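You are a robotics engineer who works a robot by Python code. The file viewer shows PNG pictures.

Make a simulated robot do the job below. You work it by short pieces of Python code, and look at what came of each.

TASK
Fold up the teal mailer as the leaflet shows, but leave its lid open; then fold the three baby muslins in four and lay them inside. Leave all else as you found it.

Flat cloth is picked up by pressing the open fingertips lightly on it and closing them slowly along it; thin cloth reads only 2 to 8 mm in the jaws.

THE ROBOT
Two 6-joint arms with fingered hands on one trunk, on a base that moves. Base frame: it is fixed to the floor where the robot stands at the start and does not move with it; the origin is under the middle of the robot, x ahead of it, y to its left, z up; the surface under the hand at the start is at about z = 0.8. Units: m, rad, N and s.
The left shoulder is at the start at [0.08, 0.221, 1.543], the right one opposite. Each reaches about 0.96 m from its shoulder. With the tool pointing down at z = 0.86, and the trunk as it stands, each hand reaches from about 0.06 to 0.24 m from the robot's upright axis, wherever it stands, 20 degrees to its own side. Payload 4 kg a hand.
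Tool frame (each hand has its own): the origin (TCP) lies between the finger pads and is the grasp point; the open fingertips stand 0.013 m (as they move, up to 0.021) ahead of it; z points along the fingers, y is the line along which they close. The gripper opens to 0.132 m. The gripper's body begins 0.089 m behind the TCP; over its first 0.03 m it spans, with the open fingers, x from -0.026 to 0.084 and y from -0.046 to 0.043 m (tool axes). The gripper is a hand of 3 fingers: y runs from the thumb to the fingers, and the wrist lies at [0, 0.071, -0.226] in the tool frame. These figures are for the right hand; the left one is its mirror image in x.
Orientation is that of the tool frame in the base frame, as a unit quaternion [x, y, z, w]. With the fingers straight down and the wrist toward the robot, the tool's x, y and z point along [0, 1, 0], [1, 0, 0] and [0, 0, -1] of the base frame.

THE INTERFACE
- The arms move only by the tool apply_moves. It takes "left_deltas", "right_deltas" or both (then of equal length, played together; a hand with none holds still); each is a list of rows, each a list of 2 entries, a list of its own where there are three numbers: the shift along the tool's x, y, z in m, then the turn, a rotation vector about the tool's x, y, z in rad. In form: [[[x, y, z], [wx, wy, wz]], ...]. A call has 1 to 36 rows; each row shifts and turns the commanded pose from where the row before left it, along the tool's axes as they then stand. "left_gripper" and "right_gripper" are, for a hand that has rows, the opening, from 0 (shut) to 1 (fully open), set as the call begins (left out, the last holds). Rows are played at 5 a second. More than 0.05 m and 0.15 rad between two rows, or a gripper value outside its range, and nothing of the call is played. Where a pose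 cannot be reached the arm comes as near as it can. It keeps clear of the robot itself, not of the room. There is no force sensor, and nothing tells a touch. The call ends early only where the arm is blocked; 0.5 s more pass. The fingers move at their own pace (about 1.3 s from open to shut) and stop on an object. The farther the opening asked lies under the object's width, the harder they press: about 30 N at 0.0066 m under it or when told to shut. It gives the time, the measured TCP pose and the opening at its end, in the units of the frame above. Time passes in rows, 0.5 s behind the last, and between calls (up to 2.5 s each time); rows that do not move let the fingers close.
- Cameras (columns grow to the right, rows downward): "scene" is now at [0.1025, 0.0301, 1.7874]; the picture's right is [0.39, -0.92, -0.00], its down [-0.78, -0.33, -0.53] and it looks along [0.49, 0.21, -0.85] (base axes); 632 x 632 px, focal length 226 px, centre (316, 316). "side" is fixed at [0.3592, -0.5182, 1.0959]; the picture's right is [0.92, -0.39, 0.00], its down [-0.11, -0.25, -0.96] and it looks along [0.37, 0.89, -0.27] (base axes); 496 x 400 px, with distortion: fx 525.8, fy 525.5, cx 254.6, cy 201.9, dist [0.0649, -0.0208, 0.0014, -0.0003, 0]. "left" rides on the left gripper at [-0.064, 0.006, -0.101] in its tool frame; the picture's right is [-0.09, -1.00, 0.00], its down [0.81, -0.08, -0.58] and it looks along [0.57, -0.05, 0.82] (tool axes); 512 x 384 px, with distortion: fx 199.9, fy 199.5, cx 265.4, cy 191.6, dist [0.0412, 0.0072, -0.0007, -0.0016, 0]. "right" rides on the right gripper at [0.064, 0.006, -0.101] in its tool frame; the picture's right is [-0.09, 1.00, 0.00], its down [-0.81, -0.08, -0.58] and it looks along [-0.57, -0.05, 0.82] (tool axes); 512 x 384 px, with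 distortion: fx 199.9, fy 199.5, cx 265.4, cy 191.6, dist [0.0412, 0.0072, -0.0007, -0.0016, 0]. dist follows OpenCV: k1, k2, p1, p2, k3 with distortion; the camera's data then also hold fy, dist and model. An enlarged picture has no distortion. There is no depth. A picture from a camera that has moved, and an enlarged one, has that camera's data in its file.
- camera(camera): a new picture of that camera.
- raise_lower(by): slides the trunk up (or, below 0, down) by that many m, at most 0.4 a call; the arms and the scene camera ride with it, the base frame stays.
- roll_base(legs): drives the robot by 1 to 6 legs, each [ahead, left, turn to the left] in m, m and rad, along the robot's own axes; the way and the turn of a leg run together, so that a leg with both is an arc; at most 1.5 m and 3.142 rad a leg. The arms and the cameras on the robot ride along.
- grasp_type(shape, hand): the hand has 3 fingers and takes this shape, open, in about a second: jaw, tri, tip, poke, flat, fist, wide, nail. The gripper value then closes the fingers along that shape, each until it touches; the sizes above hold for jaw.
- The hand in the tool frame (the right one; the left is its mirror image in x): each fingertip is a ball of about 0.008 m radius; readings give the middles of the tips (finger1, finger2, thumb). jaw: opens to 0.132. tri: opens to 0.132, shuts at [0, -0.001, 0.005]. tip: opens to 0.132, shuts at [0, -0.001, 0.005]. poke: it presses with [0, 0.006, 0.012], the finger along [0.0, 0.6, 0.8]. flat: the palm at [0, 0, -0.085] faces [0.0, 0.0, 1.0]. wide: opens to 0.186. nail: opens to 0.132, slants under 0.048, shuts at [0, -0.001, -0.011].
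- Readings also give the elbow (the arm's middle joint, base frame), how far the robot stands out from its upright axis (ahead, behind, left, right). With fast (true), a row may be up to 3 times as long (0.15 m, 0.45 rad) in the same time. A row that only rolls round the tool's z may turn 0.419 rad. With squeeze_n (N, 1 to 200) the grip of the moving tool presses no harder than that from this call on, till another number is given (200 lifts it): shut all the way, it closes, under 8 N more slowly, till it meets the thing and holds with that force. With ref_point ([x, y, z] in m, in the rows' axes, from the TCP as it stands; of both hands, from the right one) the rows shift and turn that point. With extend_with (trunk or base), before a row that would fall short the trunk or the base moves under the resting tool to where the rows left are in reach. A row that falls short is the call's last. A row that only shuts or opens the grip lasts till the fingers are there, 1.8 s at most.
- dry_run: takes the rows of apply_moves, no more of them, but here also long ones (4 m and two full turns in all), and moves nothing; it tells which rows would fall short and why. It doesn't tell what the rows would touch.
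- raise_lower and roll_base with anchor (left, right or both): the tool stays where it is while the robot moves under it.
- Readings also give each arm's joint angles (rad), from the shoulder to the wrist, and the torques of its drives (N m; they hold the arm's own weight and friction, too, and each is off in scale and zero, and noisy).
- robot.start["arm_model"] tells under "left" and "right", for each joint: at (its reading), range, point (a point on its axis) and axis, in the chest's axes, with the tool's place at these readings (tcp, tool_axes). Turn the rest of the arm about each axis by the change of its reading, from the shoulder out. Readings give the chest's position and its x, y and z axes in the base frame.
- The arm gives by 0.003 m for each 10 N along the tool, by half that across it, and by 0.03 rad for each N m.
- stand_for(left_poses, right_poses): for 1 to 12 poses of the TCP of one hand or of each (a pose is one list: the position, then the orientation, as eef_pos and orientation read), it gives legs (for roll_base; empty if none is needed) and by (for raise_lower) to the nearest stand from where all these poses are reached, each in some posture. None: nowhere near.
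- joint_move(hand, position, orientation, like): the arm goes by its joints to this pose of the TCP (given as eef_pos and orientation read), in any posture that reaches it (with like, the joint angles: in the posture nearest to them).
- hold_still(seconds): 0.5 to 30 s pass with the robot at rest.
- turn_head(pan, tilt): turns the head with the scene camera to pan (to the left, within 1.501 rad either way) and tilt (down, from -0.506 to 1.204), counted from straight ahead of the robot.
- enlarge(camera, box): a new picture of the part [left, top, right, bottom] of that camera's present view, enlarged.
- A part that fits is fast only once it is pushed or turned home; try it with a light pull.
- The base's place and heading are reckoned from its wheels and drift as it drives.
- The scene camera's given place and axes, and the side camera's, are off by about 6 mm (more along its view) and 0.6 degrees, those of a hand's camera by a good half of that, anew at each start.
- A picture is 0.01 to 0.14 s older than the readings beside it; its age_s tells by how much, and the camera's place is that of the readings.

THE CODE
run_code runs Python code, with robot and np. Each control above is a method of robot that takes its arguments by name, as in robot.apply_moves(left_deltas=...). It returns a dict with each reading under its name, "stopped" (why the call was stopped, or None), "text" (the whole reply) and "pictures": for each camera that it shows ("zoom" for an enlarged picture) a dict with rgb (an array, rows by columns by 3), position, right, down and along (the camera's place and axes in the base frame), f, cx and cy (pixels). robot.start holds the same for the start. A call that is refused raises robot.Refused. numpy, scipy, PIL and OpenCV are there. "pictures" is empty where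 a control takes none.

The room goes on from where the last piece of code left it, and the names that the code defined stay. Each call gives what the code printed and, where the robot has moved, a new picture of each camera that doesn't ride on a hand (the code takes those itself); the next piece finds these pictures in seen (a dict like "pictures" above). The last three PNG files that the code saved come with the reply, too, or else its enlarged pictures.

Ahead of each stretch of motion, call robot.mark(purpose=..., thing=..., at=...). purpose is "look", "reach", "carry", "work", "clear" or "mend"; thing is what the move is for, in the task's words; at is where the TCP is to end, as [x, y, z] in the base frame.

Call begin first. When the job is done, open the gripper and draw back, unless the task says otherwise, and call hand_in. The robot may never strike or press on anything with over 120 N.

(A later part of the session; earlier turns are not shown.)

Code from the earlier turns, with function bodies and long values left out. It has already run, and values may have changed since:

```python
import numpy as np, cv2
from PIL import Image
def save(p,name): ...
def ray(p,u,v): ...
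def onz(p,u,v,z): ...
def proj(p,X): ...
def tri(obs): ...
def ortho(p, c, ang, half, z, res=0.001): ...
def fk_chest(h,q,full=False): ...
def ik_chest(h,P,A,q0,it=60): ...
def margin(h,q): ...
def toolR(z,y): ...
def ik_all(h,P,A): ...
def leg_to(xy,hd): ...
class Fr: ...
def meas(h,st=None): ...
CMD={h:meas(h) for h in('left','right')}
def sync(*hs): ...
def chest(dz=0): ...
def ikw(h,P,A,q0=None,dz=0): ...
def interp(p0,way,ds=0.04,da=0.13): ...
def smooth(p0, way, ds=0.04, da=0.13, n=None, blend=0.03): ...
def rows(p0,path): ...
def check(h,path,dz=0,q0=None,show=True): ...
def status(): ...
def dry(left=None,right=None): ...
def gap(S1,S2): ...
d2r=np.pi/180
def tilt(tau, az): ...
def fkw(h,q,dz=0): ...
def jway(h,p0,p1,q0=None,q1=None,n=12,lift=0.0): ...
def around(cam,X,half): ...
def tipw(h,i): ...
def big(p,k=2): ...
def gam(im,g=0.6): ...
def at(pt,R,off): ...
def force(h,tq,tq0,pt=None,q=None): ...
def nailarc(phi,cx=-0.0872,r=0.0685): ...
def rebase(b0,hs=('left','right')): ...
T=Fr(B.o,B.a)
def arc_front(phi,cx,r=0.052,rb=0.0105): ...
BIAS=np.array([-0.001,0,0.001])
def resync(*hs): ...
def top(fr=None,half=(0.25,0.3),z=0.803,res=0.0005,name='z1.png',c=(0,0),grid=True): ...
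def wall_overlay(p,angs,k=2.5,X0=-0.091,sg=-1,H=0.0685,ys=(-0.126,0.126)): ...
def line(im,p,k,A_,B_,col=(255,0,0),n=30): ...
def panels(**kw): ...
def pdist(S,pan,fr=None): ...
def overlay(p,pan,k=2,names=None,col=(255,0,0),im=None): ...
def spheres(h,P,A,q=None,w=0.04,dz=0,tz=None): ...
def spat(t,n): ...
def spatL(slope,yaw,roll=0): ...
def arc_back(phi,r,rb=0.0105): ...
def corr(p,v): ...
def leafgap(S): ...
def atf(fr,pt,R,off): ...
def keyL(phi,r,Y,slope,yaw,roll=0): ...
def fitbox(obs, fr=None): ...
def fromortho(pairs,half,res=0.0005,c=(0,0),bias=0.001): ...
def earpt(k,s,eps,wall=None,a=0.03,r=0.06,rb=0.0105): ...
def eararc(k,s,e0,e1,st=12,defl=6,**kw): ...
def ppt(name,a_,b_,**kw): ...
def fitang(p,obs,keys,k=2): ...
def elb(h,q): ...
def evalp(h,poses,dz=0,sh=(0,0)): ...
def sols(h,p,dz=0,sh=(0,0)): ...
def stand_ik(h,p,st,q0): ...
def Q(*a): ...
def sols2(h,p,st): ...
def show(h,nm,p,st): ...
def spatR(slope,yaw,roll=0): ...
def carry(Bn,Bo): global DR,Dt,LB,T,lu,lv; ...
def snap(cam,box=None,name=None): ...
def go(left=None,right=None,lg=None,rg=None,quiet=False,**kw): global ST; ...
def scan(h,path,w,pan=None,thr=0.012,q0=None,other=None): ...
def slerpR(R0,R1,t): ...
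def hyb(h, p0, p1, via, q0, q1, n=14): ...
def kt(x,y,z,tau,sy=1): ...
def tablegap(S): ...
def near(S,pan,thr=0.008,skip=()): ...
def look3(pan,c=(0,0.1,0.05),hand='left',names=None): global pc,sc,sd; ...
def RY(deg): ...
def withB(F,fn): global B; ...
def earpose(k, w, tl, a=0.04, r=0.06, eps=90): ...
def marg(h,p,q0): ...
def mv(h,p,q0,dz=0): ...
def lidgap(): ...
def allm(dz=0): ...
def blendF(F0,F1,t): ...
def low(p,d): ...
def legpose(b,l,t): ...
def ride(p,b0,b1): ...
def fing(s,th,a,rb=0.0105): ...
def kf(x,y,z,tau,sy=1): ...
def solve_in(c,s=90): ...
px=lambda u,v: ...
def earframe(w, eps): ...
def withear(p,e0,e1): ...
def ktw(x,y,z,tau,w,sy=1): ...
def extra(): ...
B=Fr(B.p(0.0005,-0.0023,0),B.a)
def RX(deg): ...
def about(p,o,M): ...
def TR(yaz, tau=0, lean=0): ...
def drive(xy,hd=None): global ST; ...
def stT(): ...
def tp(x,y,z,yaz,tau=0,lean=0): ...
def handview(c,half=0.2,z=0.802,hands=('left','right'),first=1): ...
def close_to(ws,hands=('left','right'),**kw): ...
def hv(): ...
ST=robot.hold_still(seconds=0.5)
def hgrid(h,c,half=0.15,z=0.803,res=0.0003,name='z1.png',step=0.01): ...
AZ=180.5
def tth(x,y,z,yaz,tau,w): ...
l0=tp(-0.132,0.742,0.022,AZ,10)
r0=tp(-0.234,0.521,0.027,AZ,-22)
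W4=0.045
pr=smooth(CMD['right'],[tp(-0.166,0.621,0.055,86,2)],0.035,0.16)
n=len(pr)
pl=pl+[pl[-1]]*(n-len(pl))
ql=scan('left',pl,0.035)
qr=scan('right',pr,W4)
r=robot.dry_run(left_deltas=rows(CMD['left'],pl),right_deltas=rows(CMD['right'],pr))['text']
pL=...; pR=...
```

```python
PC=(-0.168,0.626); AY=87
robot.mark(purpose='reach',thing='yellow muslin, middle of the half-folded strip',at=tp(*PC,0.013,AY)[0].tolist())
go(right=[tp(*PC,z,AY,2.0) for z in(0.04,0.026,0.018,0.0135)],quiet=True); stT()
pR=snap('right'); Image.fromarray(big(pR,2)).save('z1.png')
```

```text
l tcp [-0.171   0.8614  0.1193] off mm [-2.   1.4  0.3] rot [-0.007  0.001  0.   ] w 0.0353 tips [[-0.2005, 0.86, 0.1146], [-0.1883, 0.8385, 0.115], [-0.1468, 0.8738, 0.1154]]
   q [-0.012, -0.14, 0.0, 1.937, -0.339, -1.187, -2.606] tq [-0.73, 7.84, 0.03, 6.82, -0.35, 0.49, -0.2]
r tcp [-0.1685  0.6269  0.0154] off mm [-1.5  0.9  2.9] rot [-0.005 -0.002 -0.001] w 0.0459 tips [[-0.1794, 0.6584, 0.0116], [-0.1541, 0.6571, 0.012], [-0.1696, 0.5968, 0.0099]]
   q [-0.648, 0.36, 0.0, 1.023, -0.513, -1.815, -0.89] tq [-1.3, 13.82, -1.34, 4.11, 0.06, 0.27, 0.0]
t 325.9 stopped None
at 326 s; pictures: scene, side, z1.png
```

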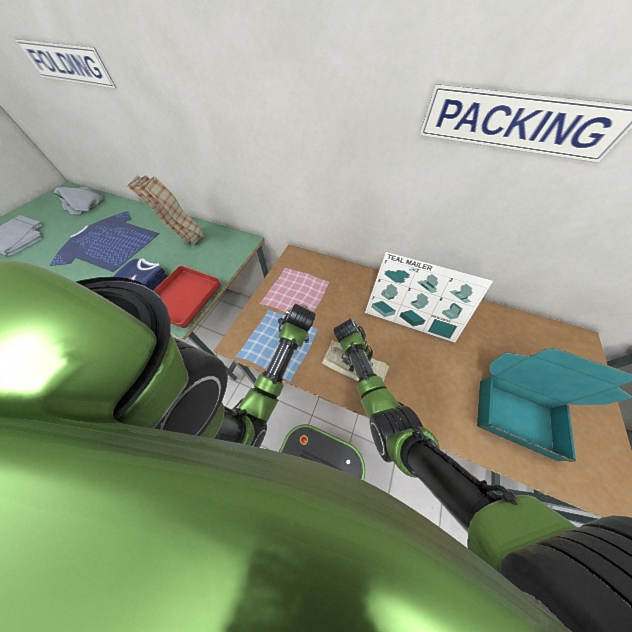

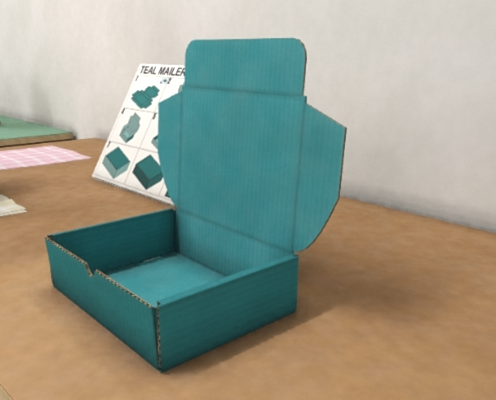

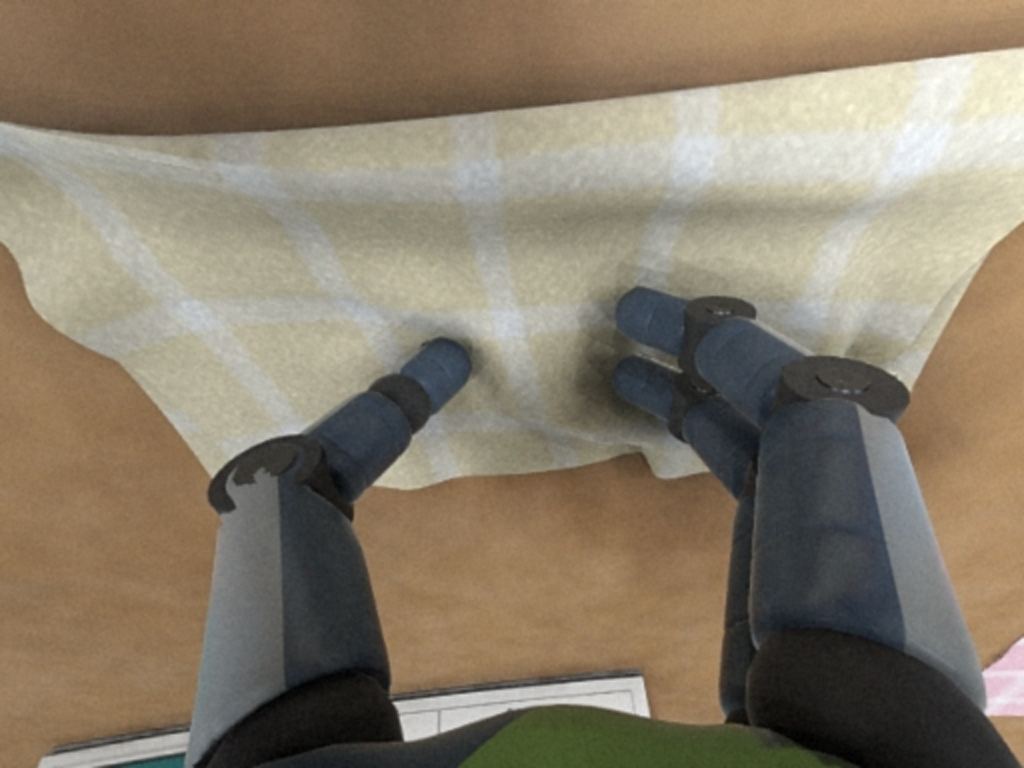

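```python
robot.mark(purpose='work',thing='yellow muslin, pinch both layers at the middle',at=tp(*PC,0.012,AY)[0].tolist())
go(right=[tp(*PC,0.0122,AY,1.6)],quiet=True); stT()
go(right=[tp(*PC,0.0122,AY,t) for t in(1.7,1.9,2.1,2.2,2.2,2.2,2.2)],rg=0.0,squeeze_n=30,quiet=True); stT()
pR=snap('right'); Image.fromarray(big(pR,2)).save('z1.png')
hgrid('right',(-0.166,0.621),half=0.16,name='z2.png')
p=top(T,half=(0.2,0.2),z=0.803,res=0.0005,name='z3.png',c=(-0.17,0.625))
```

```text
l tcp [-0.1709  0.8615  0.1194] off mm [-1.9  1.5  0.4] rot [-0.007  0.001  0.   ] w 0.0353 tips [[-0.2004, 0.86, 0.1147], [-0.1882, 0.8386, 0.1151], [-0.1467, 0.8739, 0.1155]]
   q [-0.012, -0.138, 0.0, 1.937, -0.339, -1.187, -2.606] tq [-0.16, 7.73, 0.11, 7.5, -0.37, 0.49, -0.13]
r tcp [-0.1684  0.6273  0.0155] off mm [-1.4  1.3  4.3] rot [-0.008 -0.001 -0.003] w 0.0453 tips [[-0.1792, 0.6588, 0.0114], [-0.1539, 0.6574, 0.0117], [-0.1695, 0.5971, 0.0103]]
   q [-0.651, 0.367, 0.0, 1.012, -0.518, -1.819, -0.883] tq [-0.69, 12.79, -1.43, 3.85, 0.11, 0.51, 0.09]
t 326.4 stopped None
l tcp [-0.1707  0.8615  0.1194] off mm [-1.7  1.5  0.4] rot [-0.007  0.001  0.   ] w 0.0353 tips [[-0.2002, 0.8601, 0.1147], [-0.1879, 0.8386, 0.1151], [-0.1465, 0.8739, 0.1155]]
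   q [-0.012, -0.138, 0.0, 1.937, -0.339, -1.187, -2.606] tq [-0.59, 7.33, -0.02, 7.68, -0.28, 0.46, -0.21]
r tcp [-0.1677  0.6273  0.0157] off mm [-0.7  1.3  4.5] rot [-0.003 -0.005 -0.003] w 0.0062 tips [[-0.1785, 0.637, 0.0105], [-0.1546, 0.6349, 0.0101], [-0.1689, 0.6126, 0.0119]]
   q [-0.646, 0.358, 0.0, 1.03, -0.511, -1.813, -0.888] tq [-0.6, 11.55, -1.35, 4.0, 0.46, 0.31, -0.22]
t 328.3 stopped None
at 329 s; pictures: scene, side, z1.png, z2.png, z3.png
```

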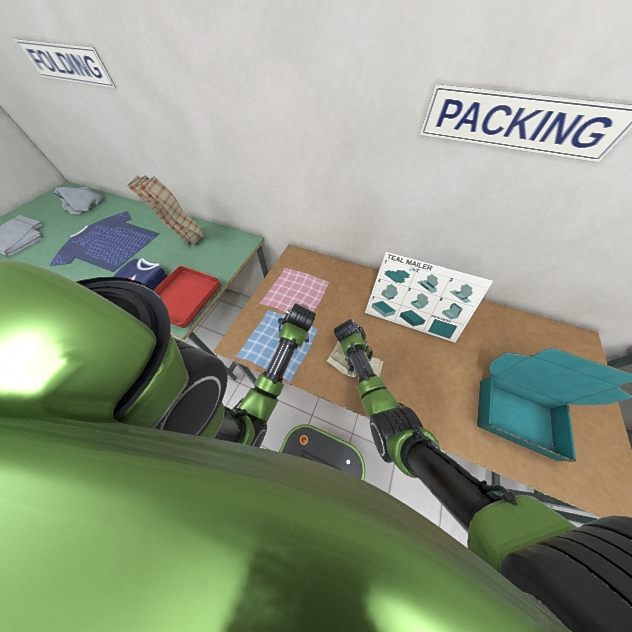

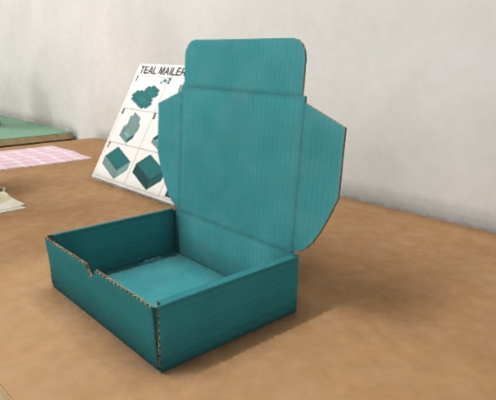

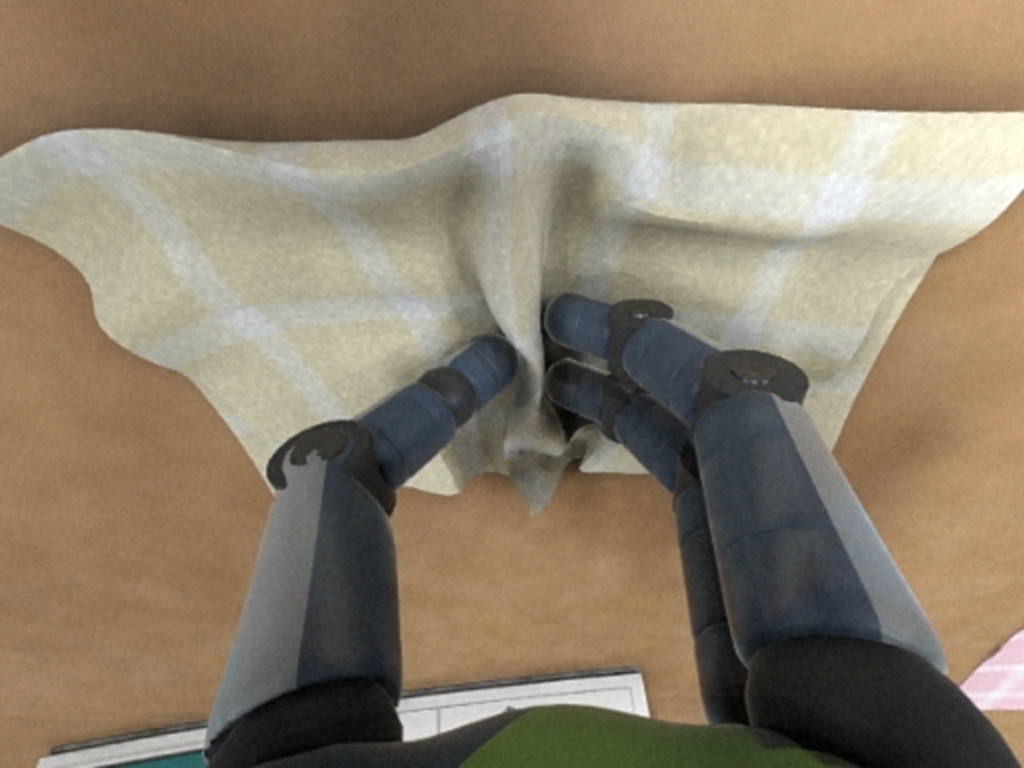

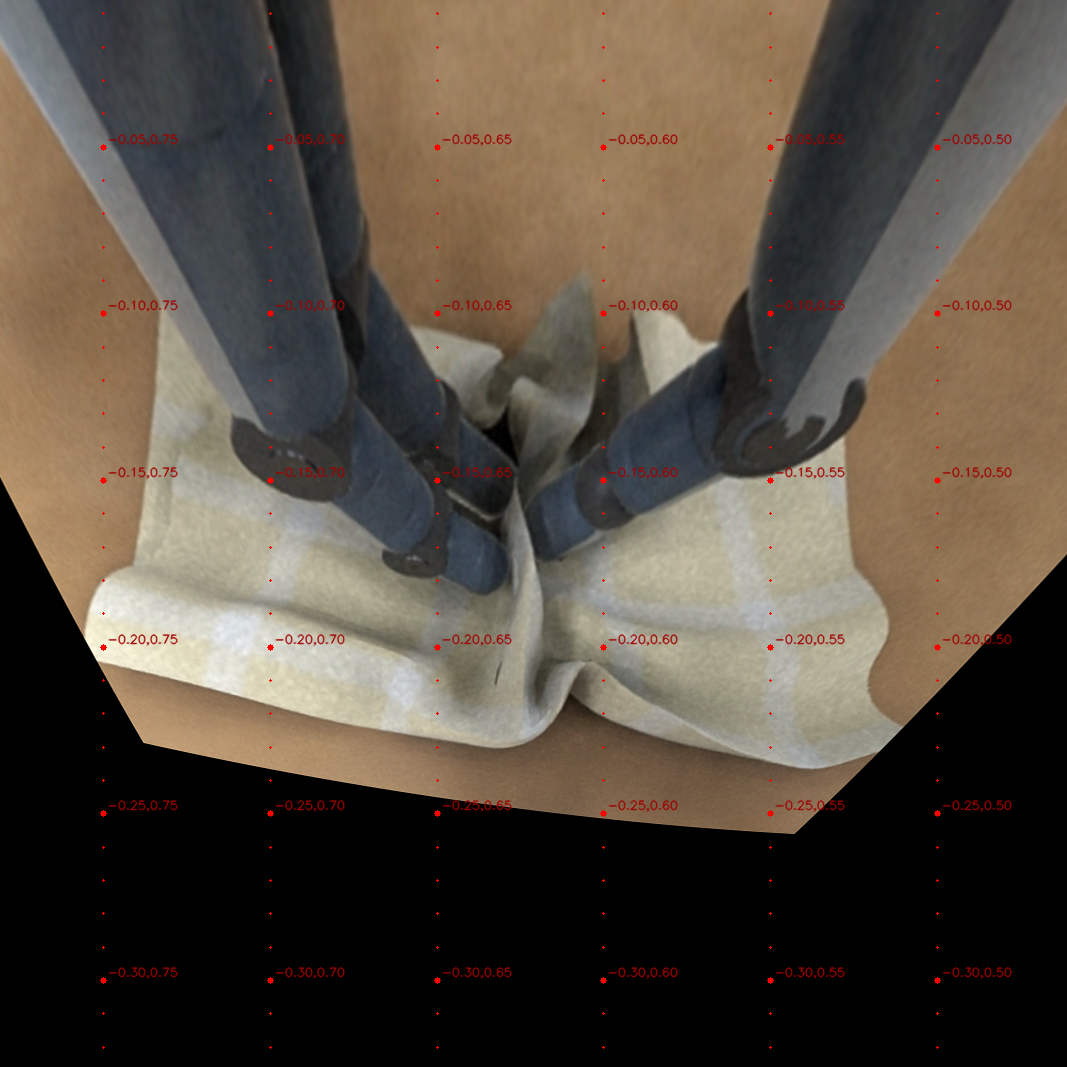

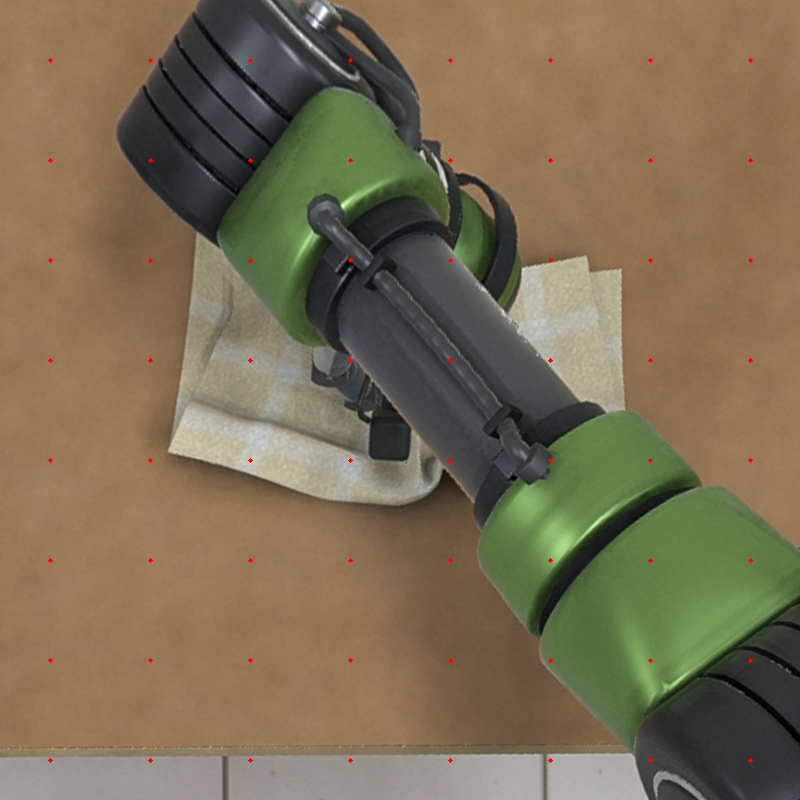

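```python
for tau in(10,20,30):
    for y in(0.626,0.59):
        print(tau,y,marg('right',tp(-0.168,y,0.16,AY,tau),np.array(ST['right_joint angles'])),marg('right',tp(-0.168,y,0.16,AY,tau,-10),np.array(ST['right_joint angles'])),marg('right',tp(-0.168,y,0.16,AY,tau,10),np.array(ST['right_joint angles'])))
pr=[CMD['right']]+smooth(CMD['right'],[tp(-0.168,0.624,0.05,AY,7),tp(-0.168,0.615,0.11,AY,17),tp(-0.165,0.595,0.16,AY,25)],0.022,0.1,n=8)
qr=scan('right',pr,0.0,other=spheres('left',*meas('left'),np.array(ST['left_joint angles']),0.035)); dry(right=pr)
```

```text
10 0.626 0.00!/0.24 0.00!/0.23 0.00!/0.26
10 0.59 0.00!/0.24 0.00!/0.23 0.00!/0.26
20 0.626 0.00!/0.24 0.04/0.23 0.00!/0.26
20 0.59 0.00!/0.25 0.06/0.23 0.00!/0.26
30 0.626 0.04/0.25 0.14/0.23 0.00!/0.26
30 0.59 0.05/0.25 0.15/0.24 0.00!/0.26
right rows 9 err 0.0000 margin 0.00 jump 0.14 q end [-0.41  0.17  1.73 -0.26 -2.   -1.21]
0 [-0.052  0.628  0.011]  table:-3(#0)   
1 [-0.052  0.627  0.022]  table:8(#0)   
every row is in reach
right fingertips at the last pose, as now bent (base frame): [[0.245, 0.619, 0.957], [0.268, 0.626, 0.957], [0.26, 0.612, 0.954]]
at 329 s; pictures: scene, side
```

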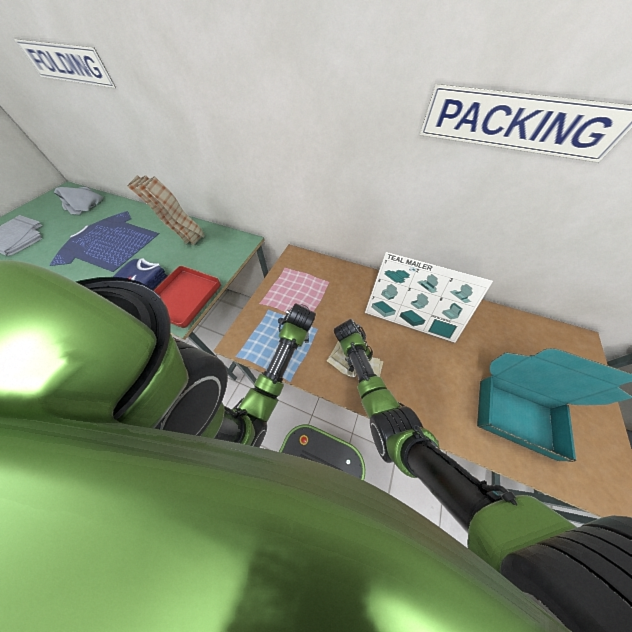

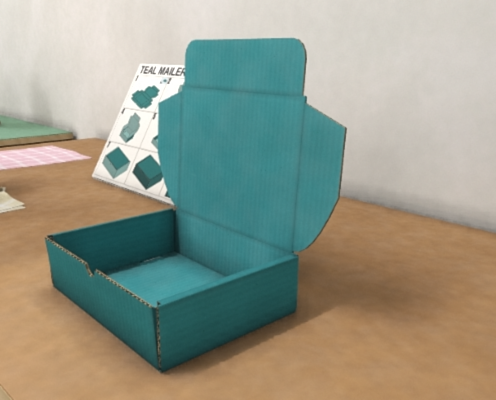

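```python
def sm(h,p,st,q0):
    q,e=stand_ik(h,p,st,q0); return '%.2f%s(q4 %.2f)'%(margin(h,q),'!' if e>0.002 else '',q[3])
qR=np.array(ST['right_joint angles']); qB=np.array([0.52,0.37,0,0.8,-1.39,-1.03,-1.31]); qF=np.array([-0.3,-0.1,0,1.6,-0.3,-0.85,-2.66])
for dz in(0,0.05,0.1):
    print('dz',dz,'pinch2',sm('right',tp(-0.168,0.626,0.012,AY,2),(0,0,0,dz),qR),'lift',[sm('right',tp(-0.168,0.62,0.16,AY,t),(0,0,0,dz),qR) for t in(0,10,20)])
    print('   carry',[sm('right',tp(-0.14,y,0.225,AY,t),(0,0,0,dz),qR) for y,t in((0.45,10),(0.3,5),(0.1,0),(-0.1,0))])
    for dy in(0,-0.1,-0.2):
        print('   dy',dy,[sm('right',tp(-0.135,y,z,88,t),(0,dy,0,dz),qB) for y,z,t in((-0.09,0.2,0),(-0.08,0.145,-5),(-0.025,0.088,-14),(0.05,0.026,-22))])
    print('   fold1',[sm('right',tp(x,0.52,z,180,t),(0,0,0,dz),qF) for x,z,t in((-0.19,0.012,2),(-0.07,0.15,-8),(-0.232,0.023,-22))])
    for dx in(0,0.08,0.14): print('   pink dx',dx,[sm('right',tp(0.092,0.52,z,180,2),(dx,0,0,dz),qF) for z in(0.012,0.1)])
```

```text
dz 0 pinch2 0.22(q4 0.98) lift ['0.00!(q4 1.47)', '0.00!(q4 1.59)', '0.00!(q4 1.67)']
   carry ['0.00!(q4 1.85)', '0.06(q4 1.86)', '0.36(q4 1.67)', '0.69(q4 1.12)']
   dy 0 ['0.74(q4 1.09)', '0.88(q4 1.02)', '0.94(q4 1.05)', '0.90(q4 0.93)']
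   dy -0.1 ['0.56(q4 1.41)', '0.69(q4 1.33)', '0.75(q4 1.28)', '0.70(q4 1.09)']
   dy -0.2 ['0.41(q4 1.62)', '0.54(q4 1.53)', '0.57(q4 1.41)', '0.50(q4 1.13)']
   fold1 ['0.36(q4 1.58)', '0.21(q4 1.72)', '0.78(q4 1.71)']
   pink dx 0 ['0.00!(q4 0.03)', '0.17(q4 0.61)']
   pink dx 0.08 ['0.25(q4 0.77)', '0.16(q4 1.17)']
   pink dx 0.14 ['0.25(q4 1.11)', '0.18(q4 1.42)']
dz 0.05 pinch2 0.41(q4 0.66) lift ['0.00!(q4 1.33)', '0.01(q4 1.46)', '0.09(q4 1.55)']
   carry ['0.00!(q4 1.75)', '0.17(q4 1.77)', '0.46(q4 1.57)', '0.79(q4 0.99)']
   dy 0 ['0.83(q4 0.94)', '0.78(q4 0.82)', '0.77(q4 0.81)', '0.52(q4 0.55)']
   dy -0.1 ['0.67(q4 1.29)', '0.81(q4 1.18)', '0.85(q4 1.09)', '0.76(q4 0.80)']
   dy -0.2 ['0.52(q4 1.51)', '0.64(q4 1.39)', '0.66(q4 1.23)', '0.59(q4 0.86)']
   fold1 ['0.43(q4 1.39)', '0.26(q4 1.59)', '0.84(q4 1.51)']
   pink dx 0 ['0.00!(q4 0.03)', '0.19!(q4 0.43)']
   pink dx 0.08 ['0.33!(q4 0.37)', '0.20(q4 0.97)']
   pink dx 0.14 ['0.33(q4 0.85)', '0.21(q4 1.26)']
dz 0.1 pinch2 0.40!(q4 0.43) lift ['0.07(q4 1.17)', '0.14(q4 1.31)', '0.23(q4 1.40)']
   carry ['0.11(q4 1.64)', '0.28(q4 1.65)', '0.58(q4 1.44)', '0.77(q4 0.80)']
   dy 0 ['0.68(q4 0.71)', '0.40(q4 0.44)', '0.10(q4 0.13)', '0.00!(q4 0.03)']
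   dy -0.1 ['0.79(q4 1.14)', '0.93(q4 0.98)', '0.79(q4 0.82)', '0.10!(q4 0.13)']
   dy -0.2 ['0.63(q4 1.38)', '0.75(q4 1.21)', '0.76(q4 1.00)', '0.21!(q4 0.24)']
   fold1 ['0.53(q4 1.16)', '0.33(q4 1.43)', '0.91(q4 1.28)']
   pink dx 0 ['0.00!(q4 0.03)', '0.00!(q4 0.03)']
   pink dx 0.08 ['0.28!(q4 0.61)', '0.28(q4 0.68)']
   pink dx 0.14 ['0.16(q4 0.20)', '0.26(q4 1.05)']
at 329 s; pictures: none, as the robot has not moved
```

```python
for (x,y,z) in((-0.168,0.62,0.10),(-0.168,0.61,0.16),(-0.16,0.45,0.19),(-0.15,0.3,0.215),(-0.14,0.15,0.22)):
    print(x,y,z)
    for az in(87,100,115,130):
        print('   az',az,[ (t,l,sm('right',tp(x,y,z,az,t,l),(0,0,0,0),qR)[:5]) for t,l in((0,0),(15,0),(25,0),(15,-10),(25,-10))])
```

```text
-0.168 0.62 0.1
   az 87 [(0, 0, '0.00!'), (15, 0, '0.07('), (25, 0, '0.16('), (15, -10, '0.15('), (25, -10, '0.25(')]
   az 100 [(0, 0, '0.07('), (15, 0, '0.16('), (25, 0, '0.22('), (15, -10, '0.25('), (25, -10, '0.33(')]
   az 115 [(0, 0, '0.21('), (15, 0, '0.26('), (25, 0, '0.30('), (15, -10, '0.37('), (25, -10, '0.41(')]
   az 130 [(0, 0, '0.36('), (15, 0, '0.37('), (25, 0, '0.37('), (15, -10, '0.49('), (25, -10, '0.49(')]
-0.168 0.61 0.16
   az 87 [(0, 0, '0.00!'), (15, 0, '0.00!'), (25, 0, '0.00('), (15, -10, '0.00('), (25, -10, '0.09(')]
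   az 100 [(0, 0, '0.00!'), (15, 0, '0.01('), (25, 0, '0.06('), (15, -10, '0.11('), (25, -10, '0.17(')]
   az 115 [(0, 0, '0.09('), (15, 0, '0.12('), (25, 0, '0.14('), (15, -10, '0.23('), (25, -10, '0.25(')]
   az 130 [(0, 0, '0.24('), (15, 0, '0.22('), (25, 0, '0.21('), (15, -10, '0.34('), (25, -10, '0.32(')]
-0.16 0.45 0.19
   az 87 [(0, 0, '0.00!'), (15, 0, '0.00!'), (25, 0, '0.00!'), (15, -10, '0.07('), (25, -10, '0.11(')]
   az 100 [(0, 0, '0.05('), (15, 0, '0.05('), (25, 0, '0.05('), (15, -10, '0.17('), (25, -10, '0.17(')]
   az 115 [(0, 0, '0.20('), (15, 0, '0.15('), (25, 0, '0.12('), (15, -10, '0.28('), (25, -10, '0.24(')]
   az 130 [(0, 0, '0.35('), (15, 0, '0.25('), (25, 0, '0.18('), (15, -10, '0.36('), (25, -10, '0.28(')]
-0.15 0.3 0.215
   az 87 [(0, 0, '0.08('), (15, 0, '0.05('), (25, 0, '0.03('), (15, -10, '0.17('), (25, -10, '0.14(')]
   az 100 [(0, 0, '0.21('), (15, 0, '0.14('), (25, 0, '0.09('), (15, -10, '0.25('), (25, -10, '0.19(')]
   az 115 [(0, 0, '0.35('), (15, 0, '0.22('), (25, 0, '0.15('), (15, -10, '0.33('), (25, -10, '0.23(')]
   az 130 [(0, 0, '0.48('), (15, 0, '0.29('), (25, 0, '0.19('), (15, -10, '0.38('), (25, -10, '0.26(')]
-0.14 0.15 0.22
   az 87 [(0, 0, '0.29('), (15, 0, '0.21('), (25, 0, '0.16('), (15, -10, '0.31('), (25, -10, '0.25(')]
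   az 100 [(0, 0, '0.41('), (15, 0, '0.28('), (25, 0, '0.21('), (15, -10, '0.37('), (25, -10, '0.29(')]
   az 115 [(0, 0, '0.48('), (15, 0, '0.35('), (25, 0, '0.26('), (15, -10, '0.42('), (25, -10, '0.32(')]
   az 130 [(0, 0, '0.23('), (15, 0, '0.19('), (25, 0, '0.17('), (15, -10, '0.23('), (25, -10, '0.23(')]
at 329 s; pictures: none, as the robot has not moved
```

```python
pr=smooth(CMD['right'],[tp(-0.168,0.625,0.05,90,6),tp(-0.168,0.62,0.10,101,10),tp(-0.166,0.605,0.16,119,8)],0.02,0.1,n=9,blend=0.02)
qr=scan('right',pr,0.0,other=spheres('left',*meas('left'),np.array(ST['left_joint angles']),0.035))
robot.mark(purpose='work',thing='yellow muslin, second fold',at=pr[-1][0].tolist())
go(right=pr,quiet=True); stT()
pR=snap('right'); Image.fromarray(big(pR,2)).save('z1.png')
pL=snap('left',[130,170,290,330]); Image.fromarray(big(pL,2)).save('z2.png')
p=snap('side',[0,100,130,240]); Image.fromarray(big(p,2)).save('z3.png')
```

```text
right rows 9 err 0.0000 margin 0.13 jump 0.12 q end [-0.58  0.22  1.66 -0.58 -1.87 -1.68]
0 [-0.052  0.628  0.021]  table:7(#0)   
l tcp [-0.1704  0.8614  0.1193] off mm [-1.4  1.4  0.3] rot [-0.007  0.001  0.   ] w 0.0353 tips [[-0.1999, 0.8599, 0.1146], [-0.1877, 0.8385, 0.115], [-0.1462, 0.8738, 0.1154]]
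   q [-0.012, -0.14, 0.0, 1.939, -0.339, -1.187, -2.606] tq [-0.74, 7.46, 0.02, 7.24, -0.33, 0.45, -0.21]
r tcp [-0.1667  0.6061  0.1593] off mm [-1.7  1.1  0.3] rot [-0.003  0.001 -0.001] w 0.0003 tips [[-0.1779, 0.6012, 0.1563], [-0.1567, 0.6135, 0.1558], [-0.1622, 0.5988, 0.1565]]
   q [-0.585, 0.206, 0.0, 1.682, -0.59, -1.878, -1.682] tq [-0.55, 13.47, -1.43, 6.9, -0.46, 0.0, -0.19]
t 331.6 stopped None
at 332 s; pictures: scene, side, z1.png, z2.png, z3.png
```

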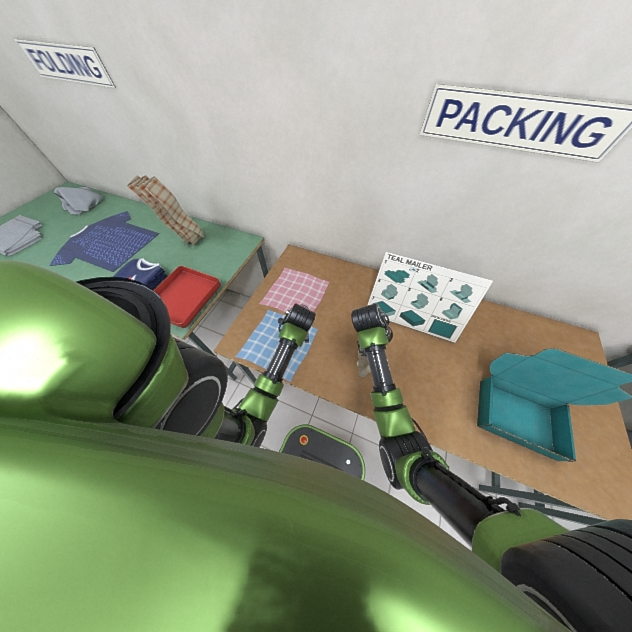

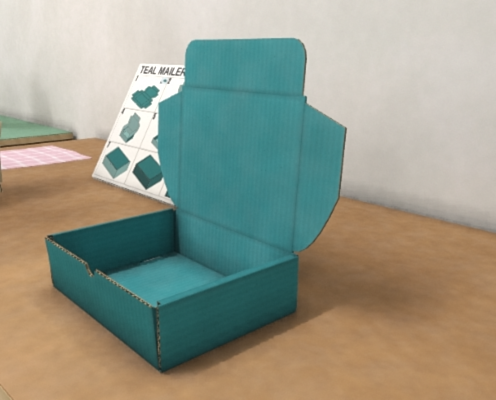

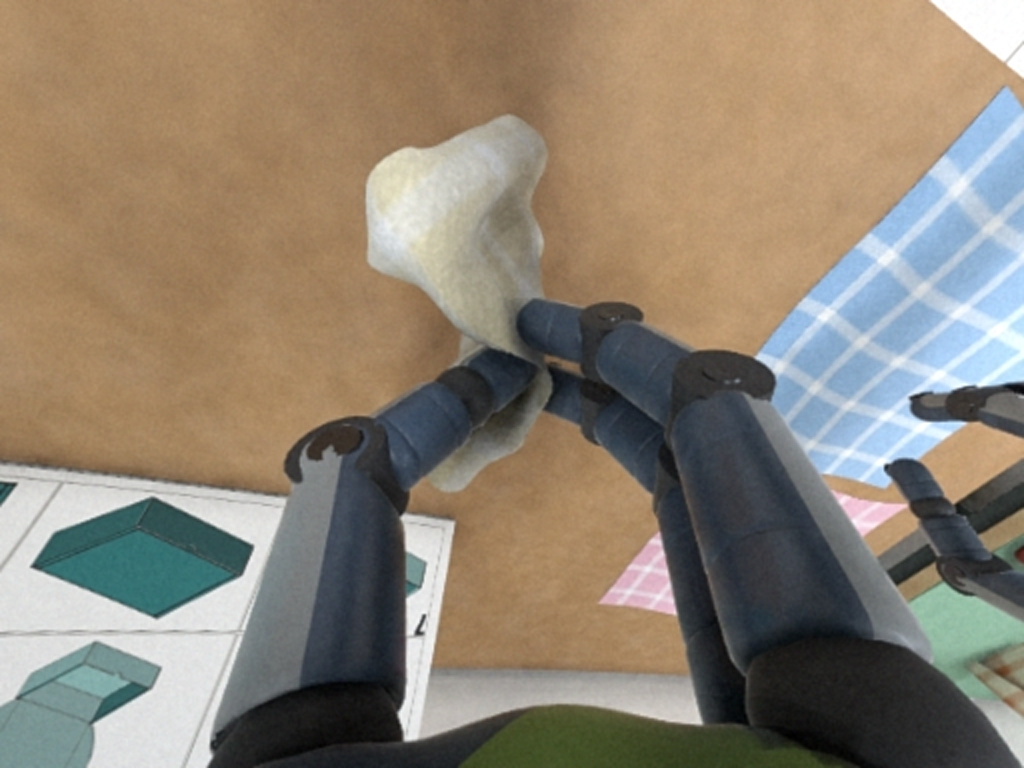

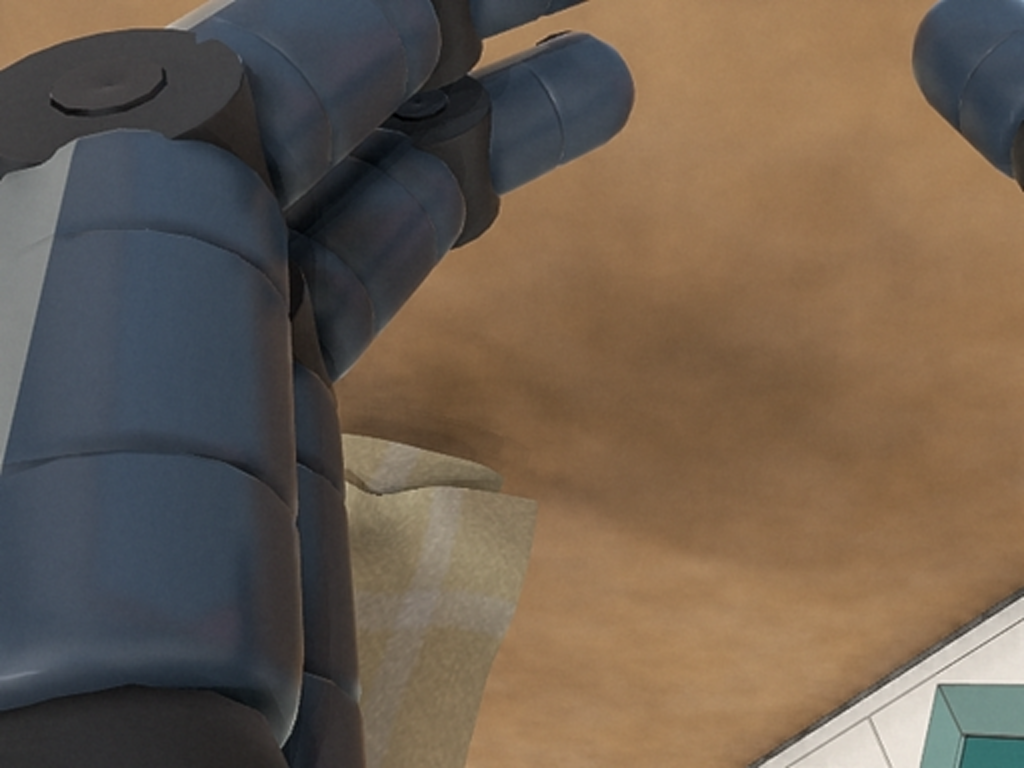

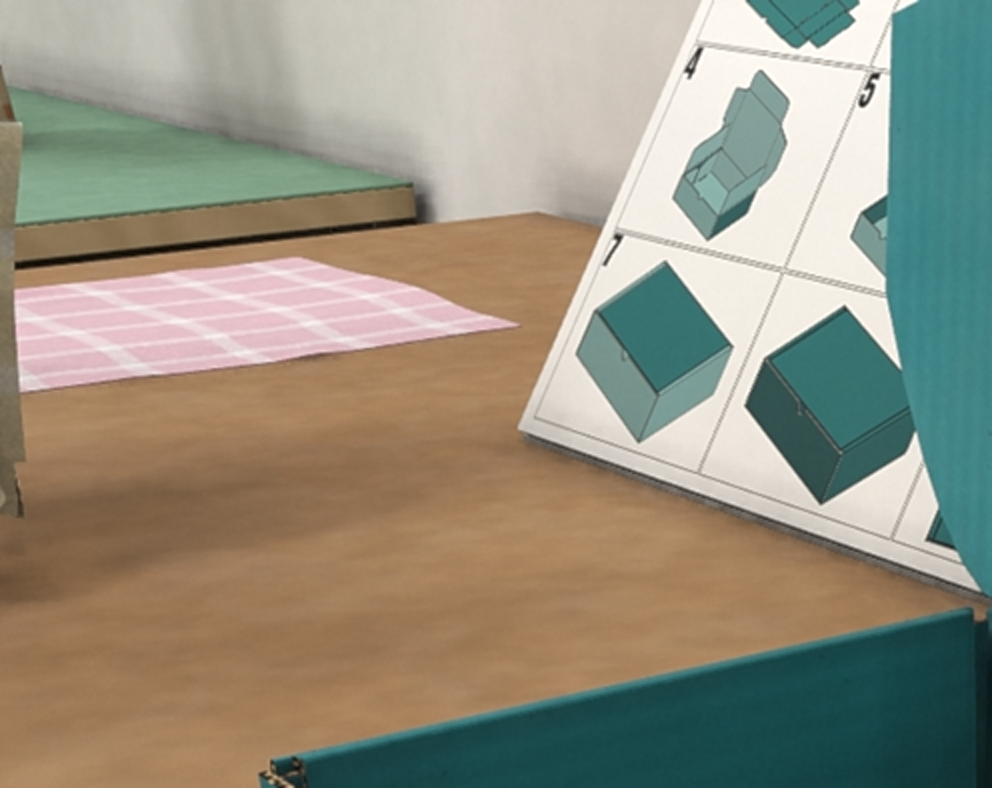

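```python
sc=snap('scene',around('scene',B.p(0,0,0.05),62)); Image.fromarray(overlay(sc,panels(),2,names=['base','f','b','sL','sR','lid'])).save('z1.png')
Image.fromarray(big(sc,2)).save('z2.png')
for n,x in(('FL0',(-0.0925,0.1275,0)),('FR0',(-0.0925,-0.1275,0)),('FLt',(-0.097,0.126,0.07)),('FRt',(-0.097,-0.126,0.07)),('BLt',(0.092,0.1275,0.072)),('BRt',(0.092,-0.1275,0.072))): print(n,((proj(sc,B.p(*x))+0.5)*2).round(0))
```

```text
FL0 [145. 752.]
FR0 [ 956. 1100.]
FLt [276. 744.]
FRt [1156. 1115.]
BLt [293. 230.]
BRt [1084.  529.]
at 334 s; pictures: z1.png, z2.png
```

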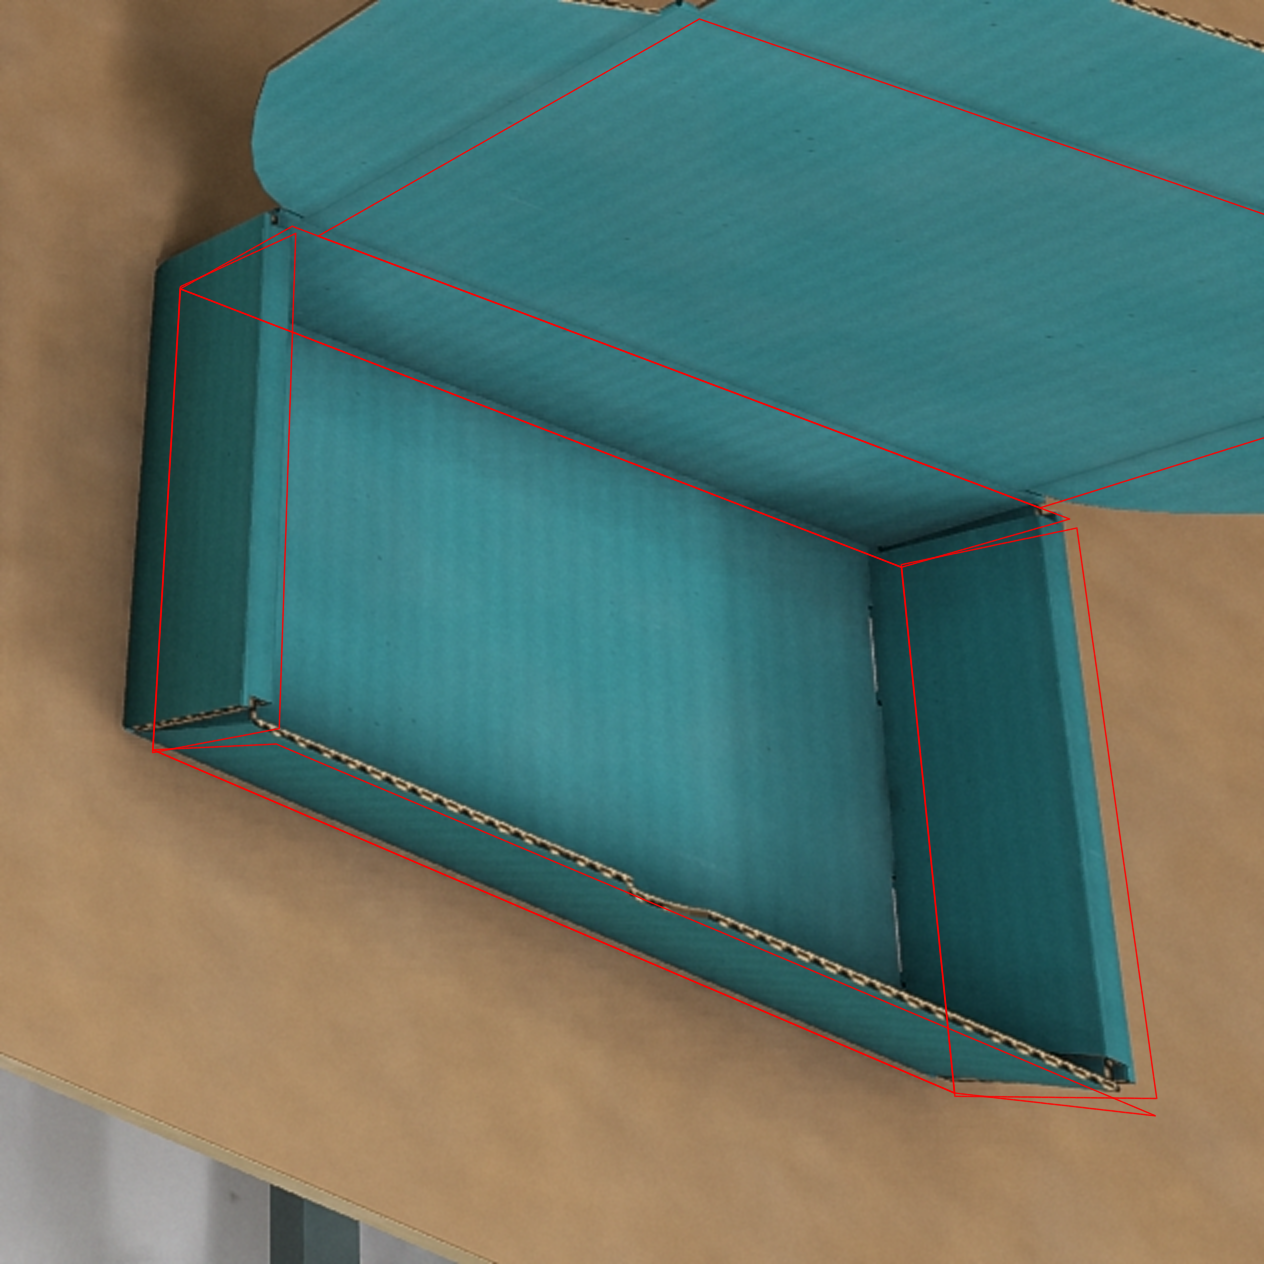

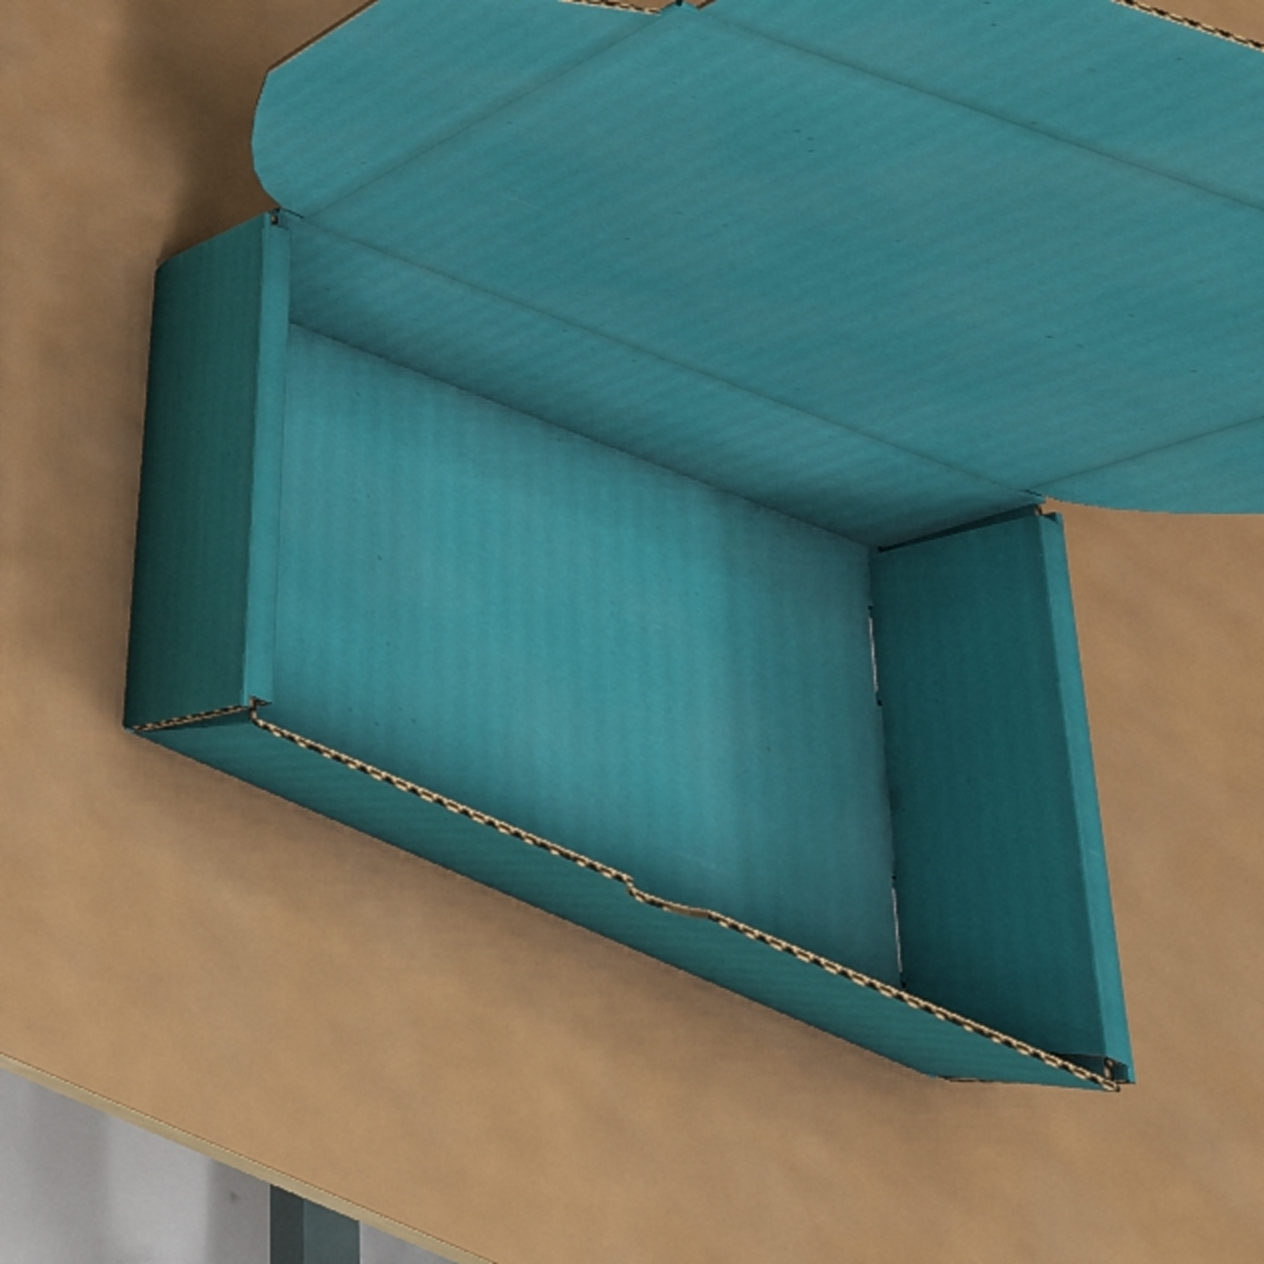

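```python
BC=[(-0.0925,0.1275,0),(0.0925,0.1275,0),(-0.092,0.1275,0.072),(0.092,0.1275,0.072),(0.092,-0.1275,0.072),(-0.092,-0.1275,0.072)]
px=[(124,728),(157,268),(244,706),(264,215),(1062,514),(1136,1082)]
Bn=fitbox([(sc,x,np.array(u)/2-0.5) for x,u in zip(BC,px)]); carry(Bn,B); B=Bn
def bp(x,y,z,tau=0,az=90,lean=0):
    return (B.p(x,y,z)-T.R@BIAS,TR(az+(B.a-T.a)/d2r,tau,lean))
way=[tp(-0.16,0.45,0.20,112,3),tp(-0.15,0.3,0.225,100,0),bp(-0.01,0.12,0.228,0,90),bp(-0.003,-0.05,0.222,0),bp(-0.003,-0.085,0.185,-2)]
pr=smooth(CMD['right'],way,0.042,0.1,blend=0.04)
qr=scan('right',pr,0.0,thr=0.02); dry(right=pr)
print([B.inv(p[0]).round(3).tolist() for p in pr])
```

```text
shift [ 0.0026  0.0079 -0.0062] res [-1.7  1.9 -1.2  0.6  2.5 -1.   3.9 -0.3 -1.5  0.3 -1.8 -0.7]
right rows 18 err 0.0000 margin 0.12 jump 0.15 q end [ 0.73  0.6   1.12 -0.57 -1.25 -2.22]
every row is in reach
right fingertips at the last pose, as now bent (base frame): [[0.512, -0.004, 0.983], [0.535, 0.003, 0.982], [0.527, -0.01, 0.984]]
[[-0.053, 0.579, 0.164], [-0.049, 0.539, 0.175], [-0.044, 0.499, 0.186], [-0.04, 0.459, 0.196], [-0.036, 0.419, 0.205], [-0.032, 0.378, 0.211], [-0.028, 0.337, 0.218], [-0.024, 0.296, 0.223], [-0.021, 0.255, 0.225], [-0.017, 0.214, 0.225], [-0.014, 0.172, 0.226], [-0.01, 0.131, 0.227], [-0.008, 0.089, 0.226], [-0.006, 0.048, 0.224], [-0.004, 0.007, 0.223], [-0.003, -0.035, 0.219], [-0.002, -0.071, 0.199], [-0.002, -0.085, 0.184]]
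at 334 s; pictures: scene, side
```

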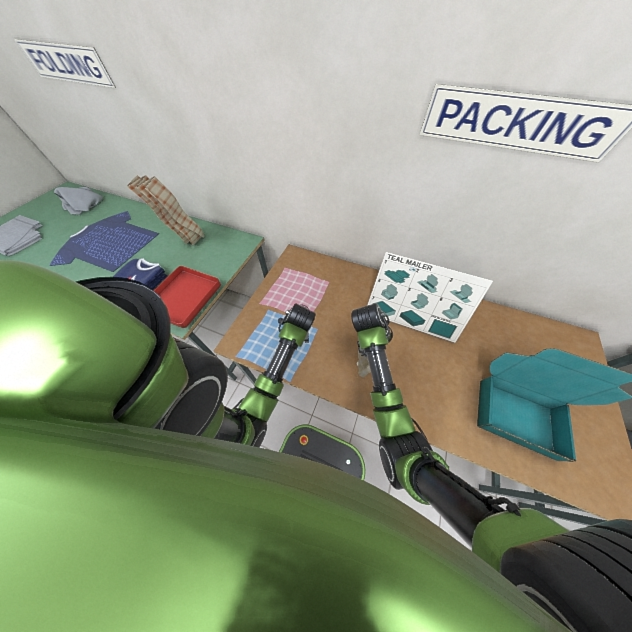

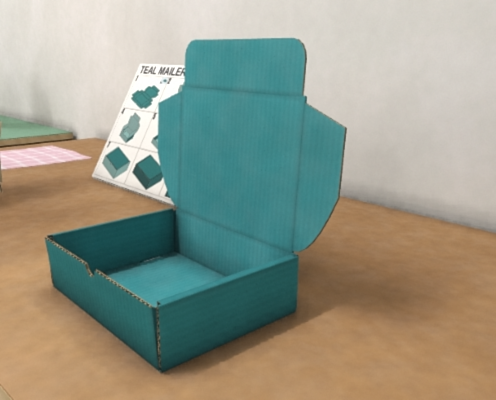

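```python
way=[tp(-0.16,0.45,0.205,113,3),tp(-0.15,0.3,0.232,101,0),bp(-0.01,0.12,0.236,0,90),bp(-0.003,-0.03,0.23,0),bp(-0.003,-0.08,0.205,-2)]
pr=smooth(CMD['right'],way,0.04,0.1,blend=0.04)
a=pr[-2]; b_=pr[-1]; pr=pr[:-1]+[((a[0]+2*b_[0])/3,b_[1]),b_]
check('right',pr)
robot.mark(purpose='carry',thing='yellow muslin',at=bp(0,0.05,0.026)[0].tolist())
go(right=pr,quiet=True); status()
pR=snap('right'); Image.fromarray(big(pR,2)).save('z1.png')
p=snap('side',[60,40,360,380]); Image.fromarray(gam(big(p,2),0.8)).save('z2.png')
sc=snap('scene',around('scene',B.p(0,-0.03,0.1),70)); Image.fromarray(big(sc,2)).save('z3.png')
```

```text
right rows 20 err 0.0000 margin 0.12 jump 0.13 q end [ 0.73  0.59  1.19 -0.56 -1.3  -2.25]
left tcp [-0.0699  0.8533  0.1196] off mm [-1.3 -0.2  0.6] rot [-0.004  0.001  0.   ] w 0.0353
   tips [[-0.0993, 0.8509, 0.1149], [-0.0864, 0.8299, 0.1152], [-0.0461, 0.8666, 0.1157]] tool [[-0.0126, 0.0267, 0.0047], [0.0121, 0.026, 0.0045], [0.0004, -0.0272, 0.0038]]
   q [-0.012, -0.14, 0.0, 1.939, -0.339, -1.187, -2.606] tq [-0.56, 7.48, 0.29, 7.14, -0.29, 0.49, -0.19]
right tcp [-0.0039 -0.0793  0.2055] off mm [-1.9  0.7  1.5] rot [ 0.    -0.     0.002] w 0.0003
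   tips [[-0.0165, -0.0771, 0.2008], [0.0084, -0.0782, 0.2018], [-0.0035, -0.0883, 0.2042]] tool [[0.0126, 0.0024, 0.0046], [-0.0123, 0.0012, 0.0037], [-0.0004, -0.0089, 0.0016]]
   q [0.731, 0.576, 0.0, 1.229, -0.555, -1.318, -2.267] tq [-0.72, 20.62, -1.32, 7.48, -0.62, 0.29, -0.15]
t 338.8 stopped None chest [-0.1921, 0.4677, 1.4821] [-0.1966, 0.4699, 0.357]
at 340 s; pictures: scene, side, z1.png, z2.png, z3.png
```

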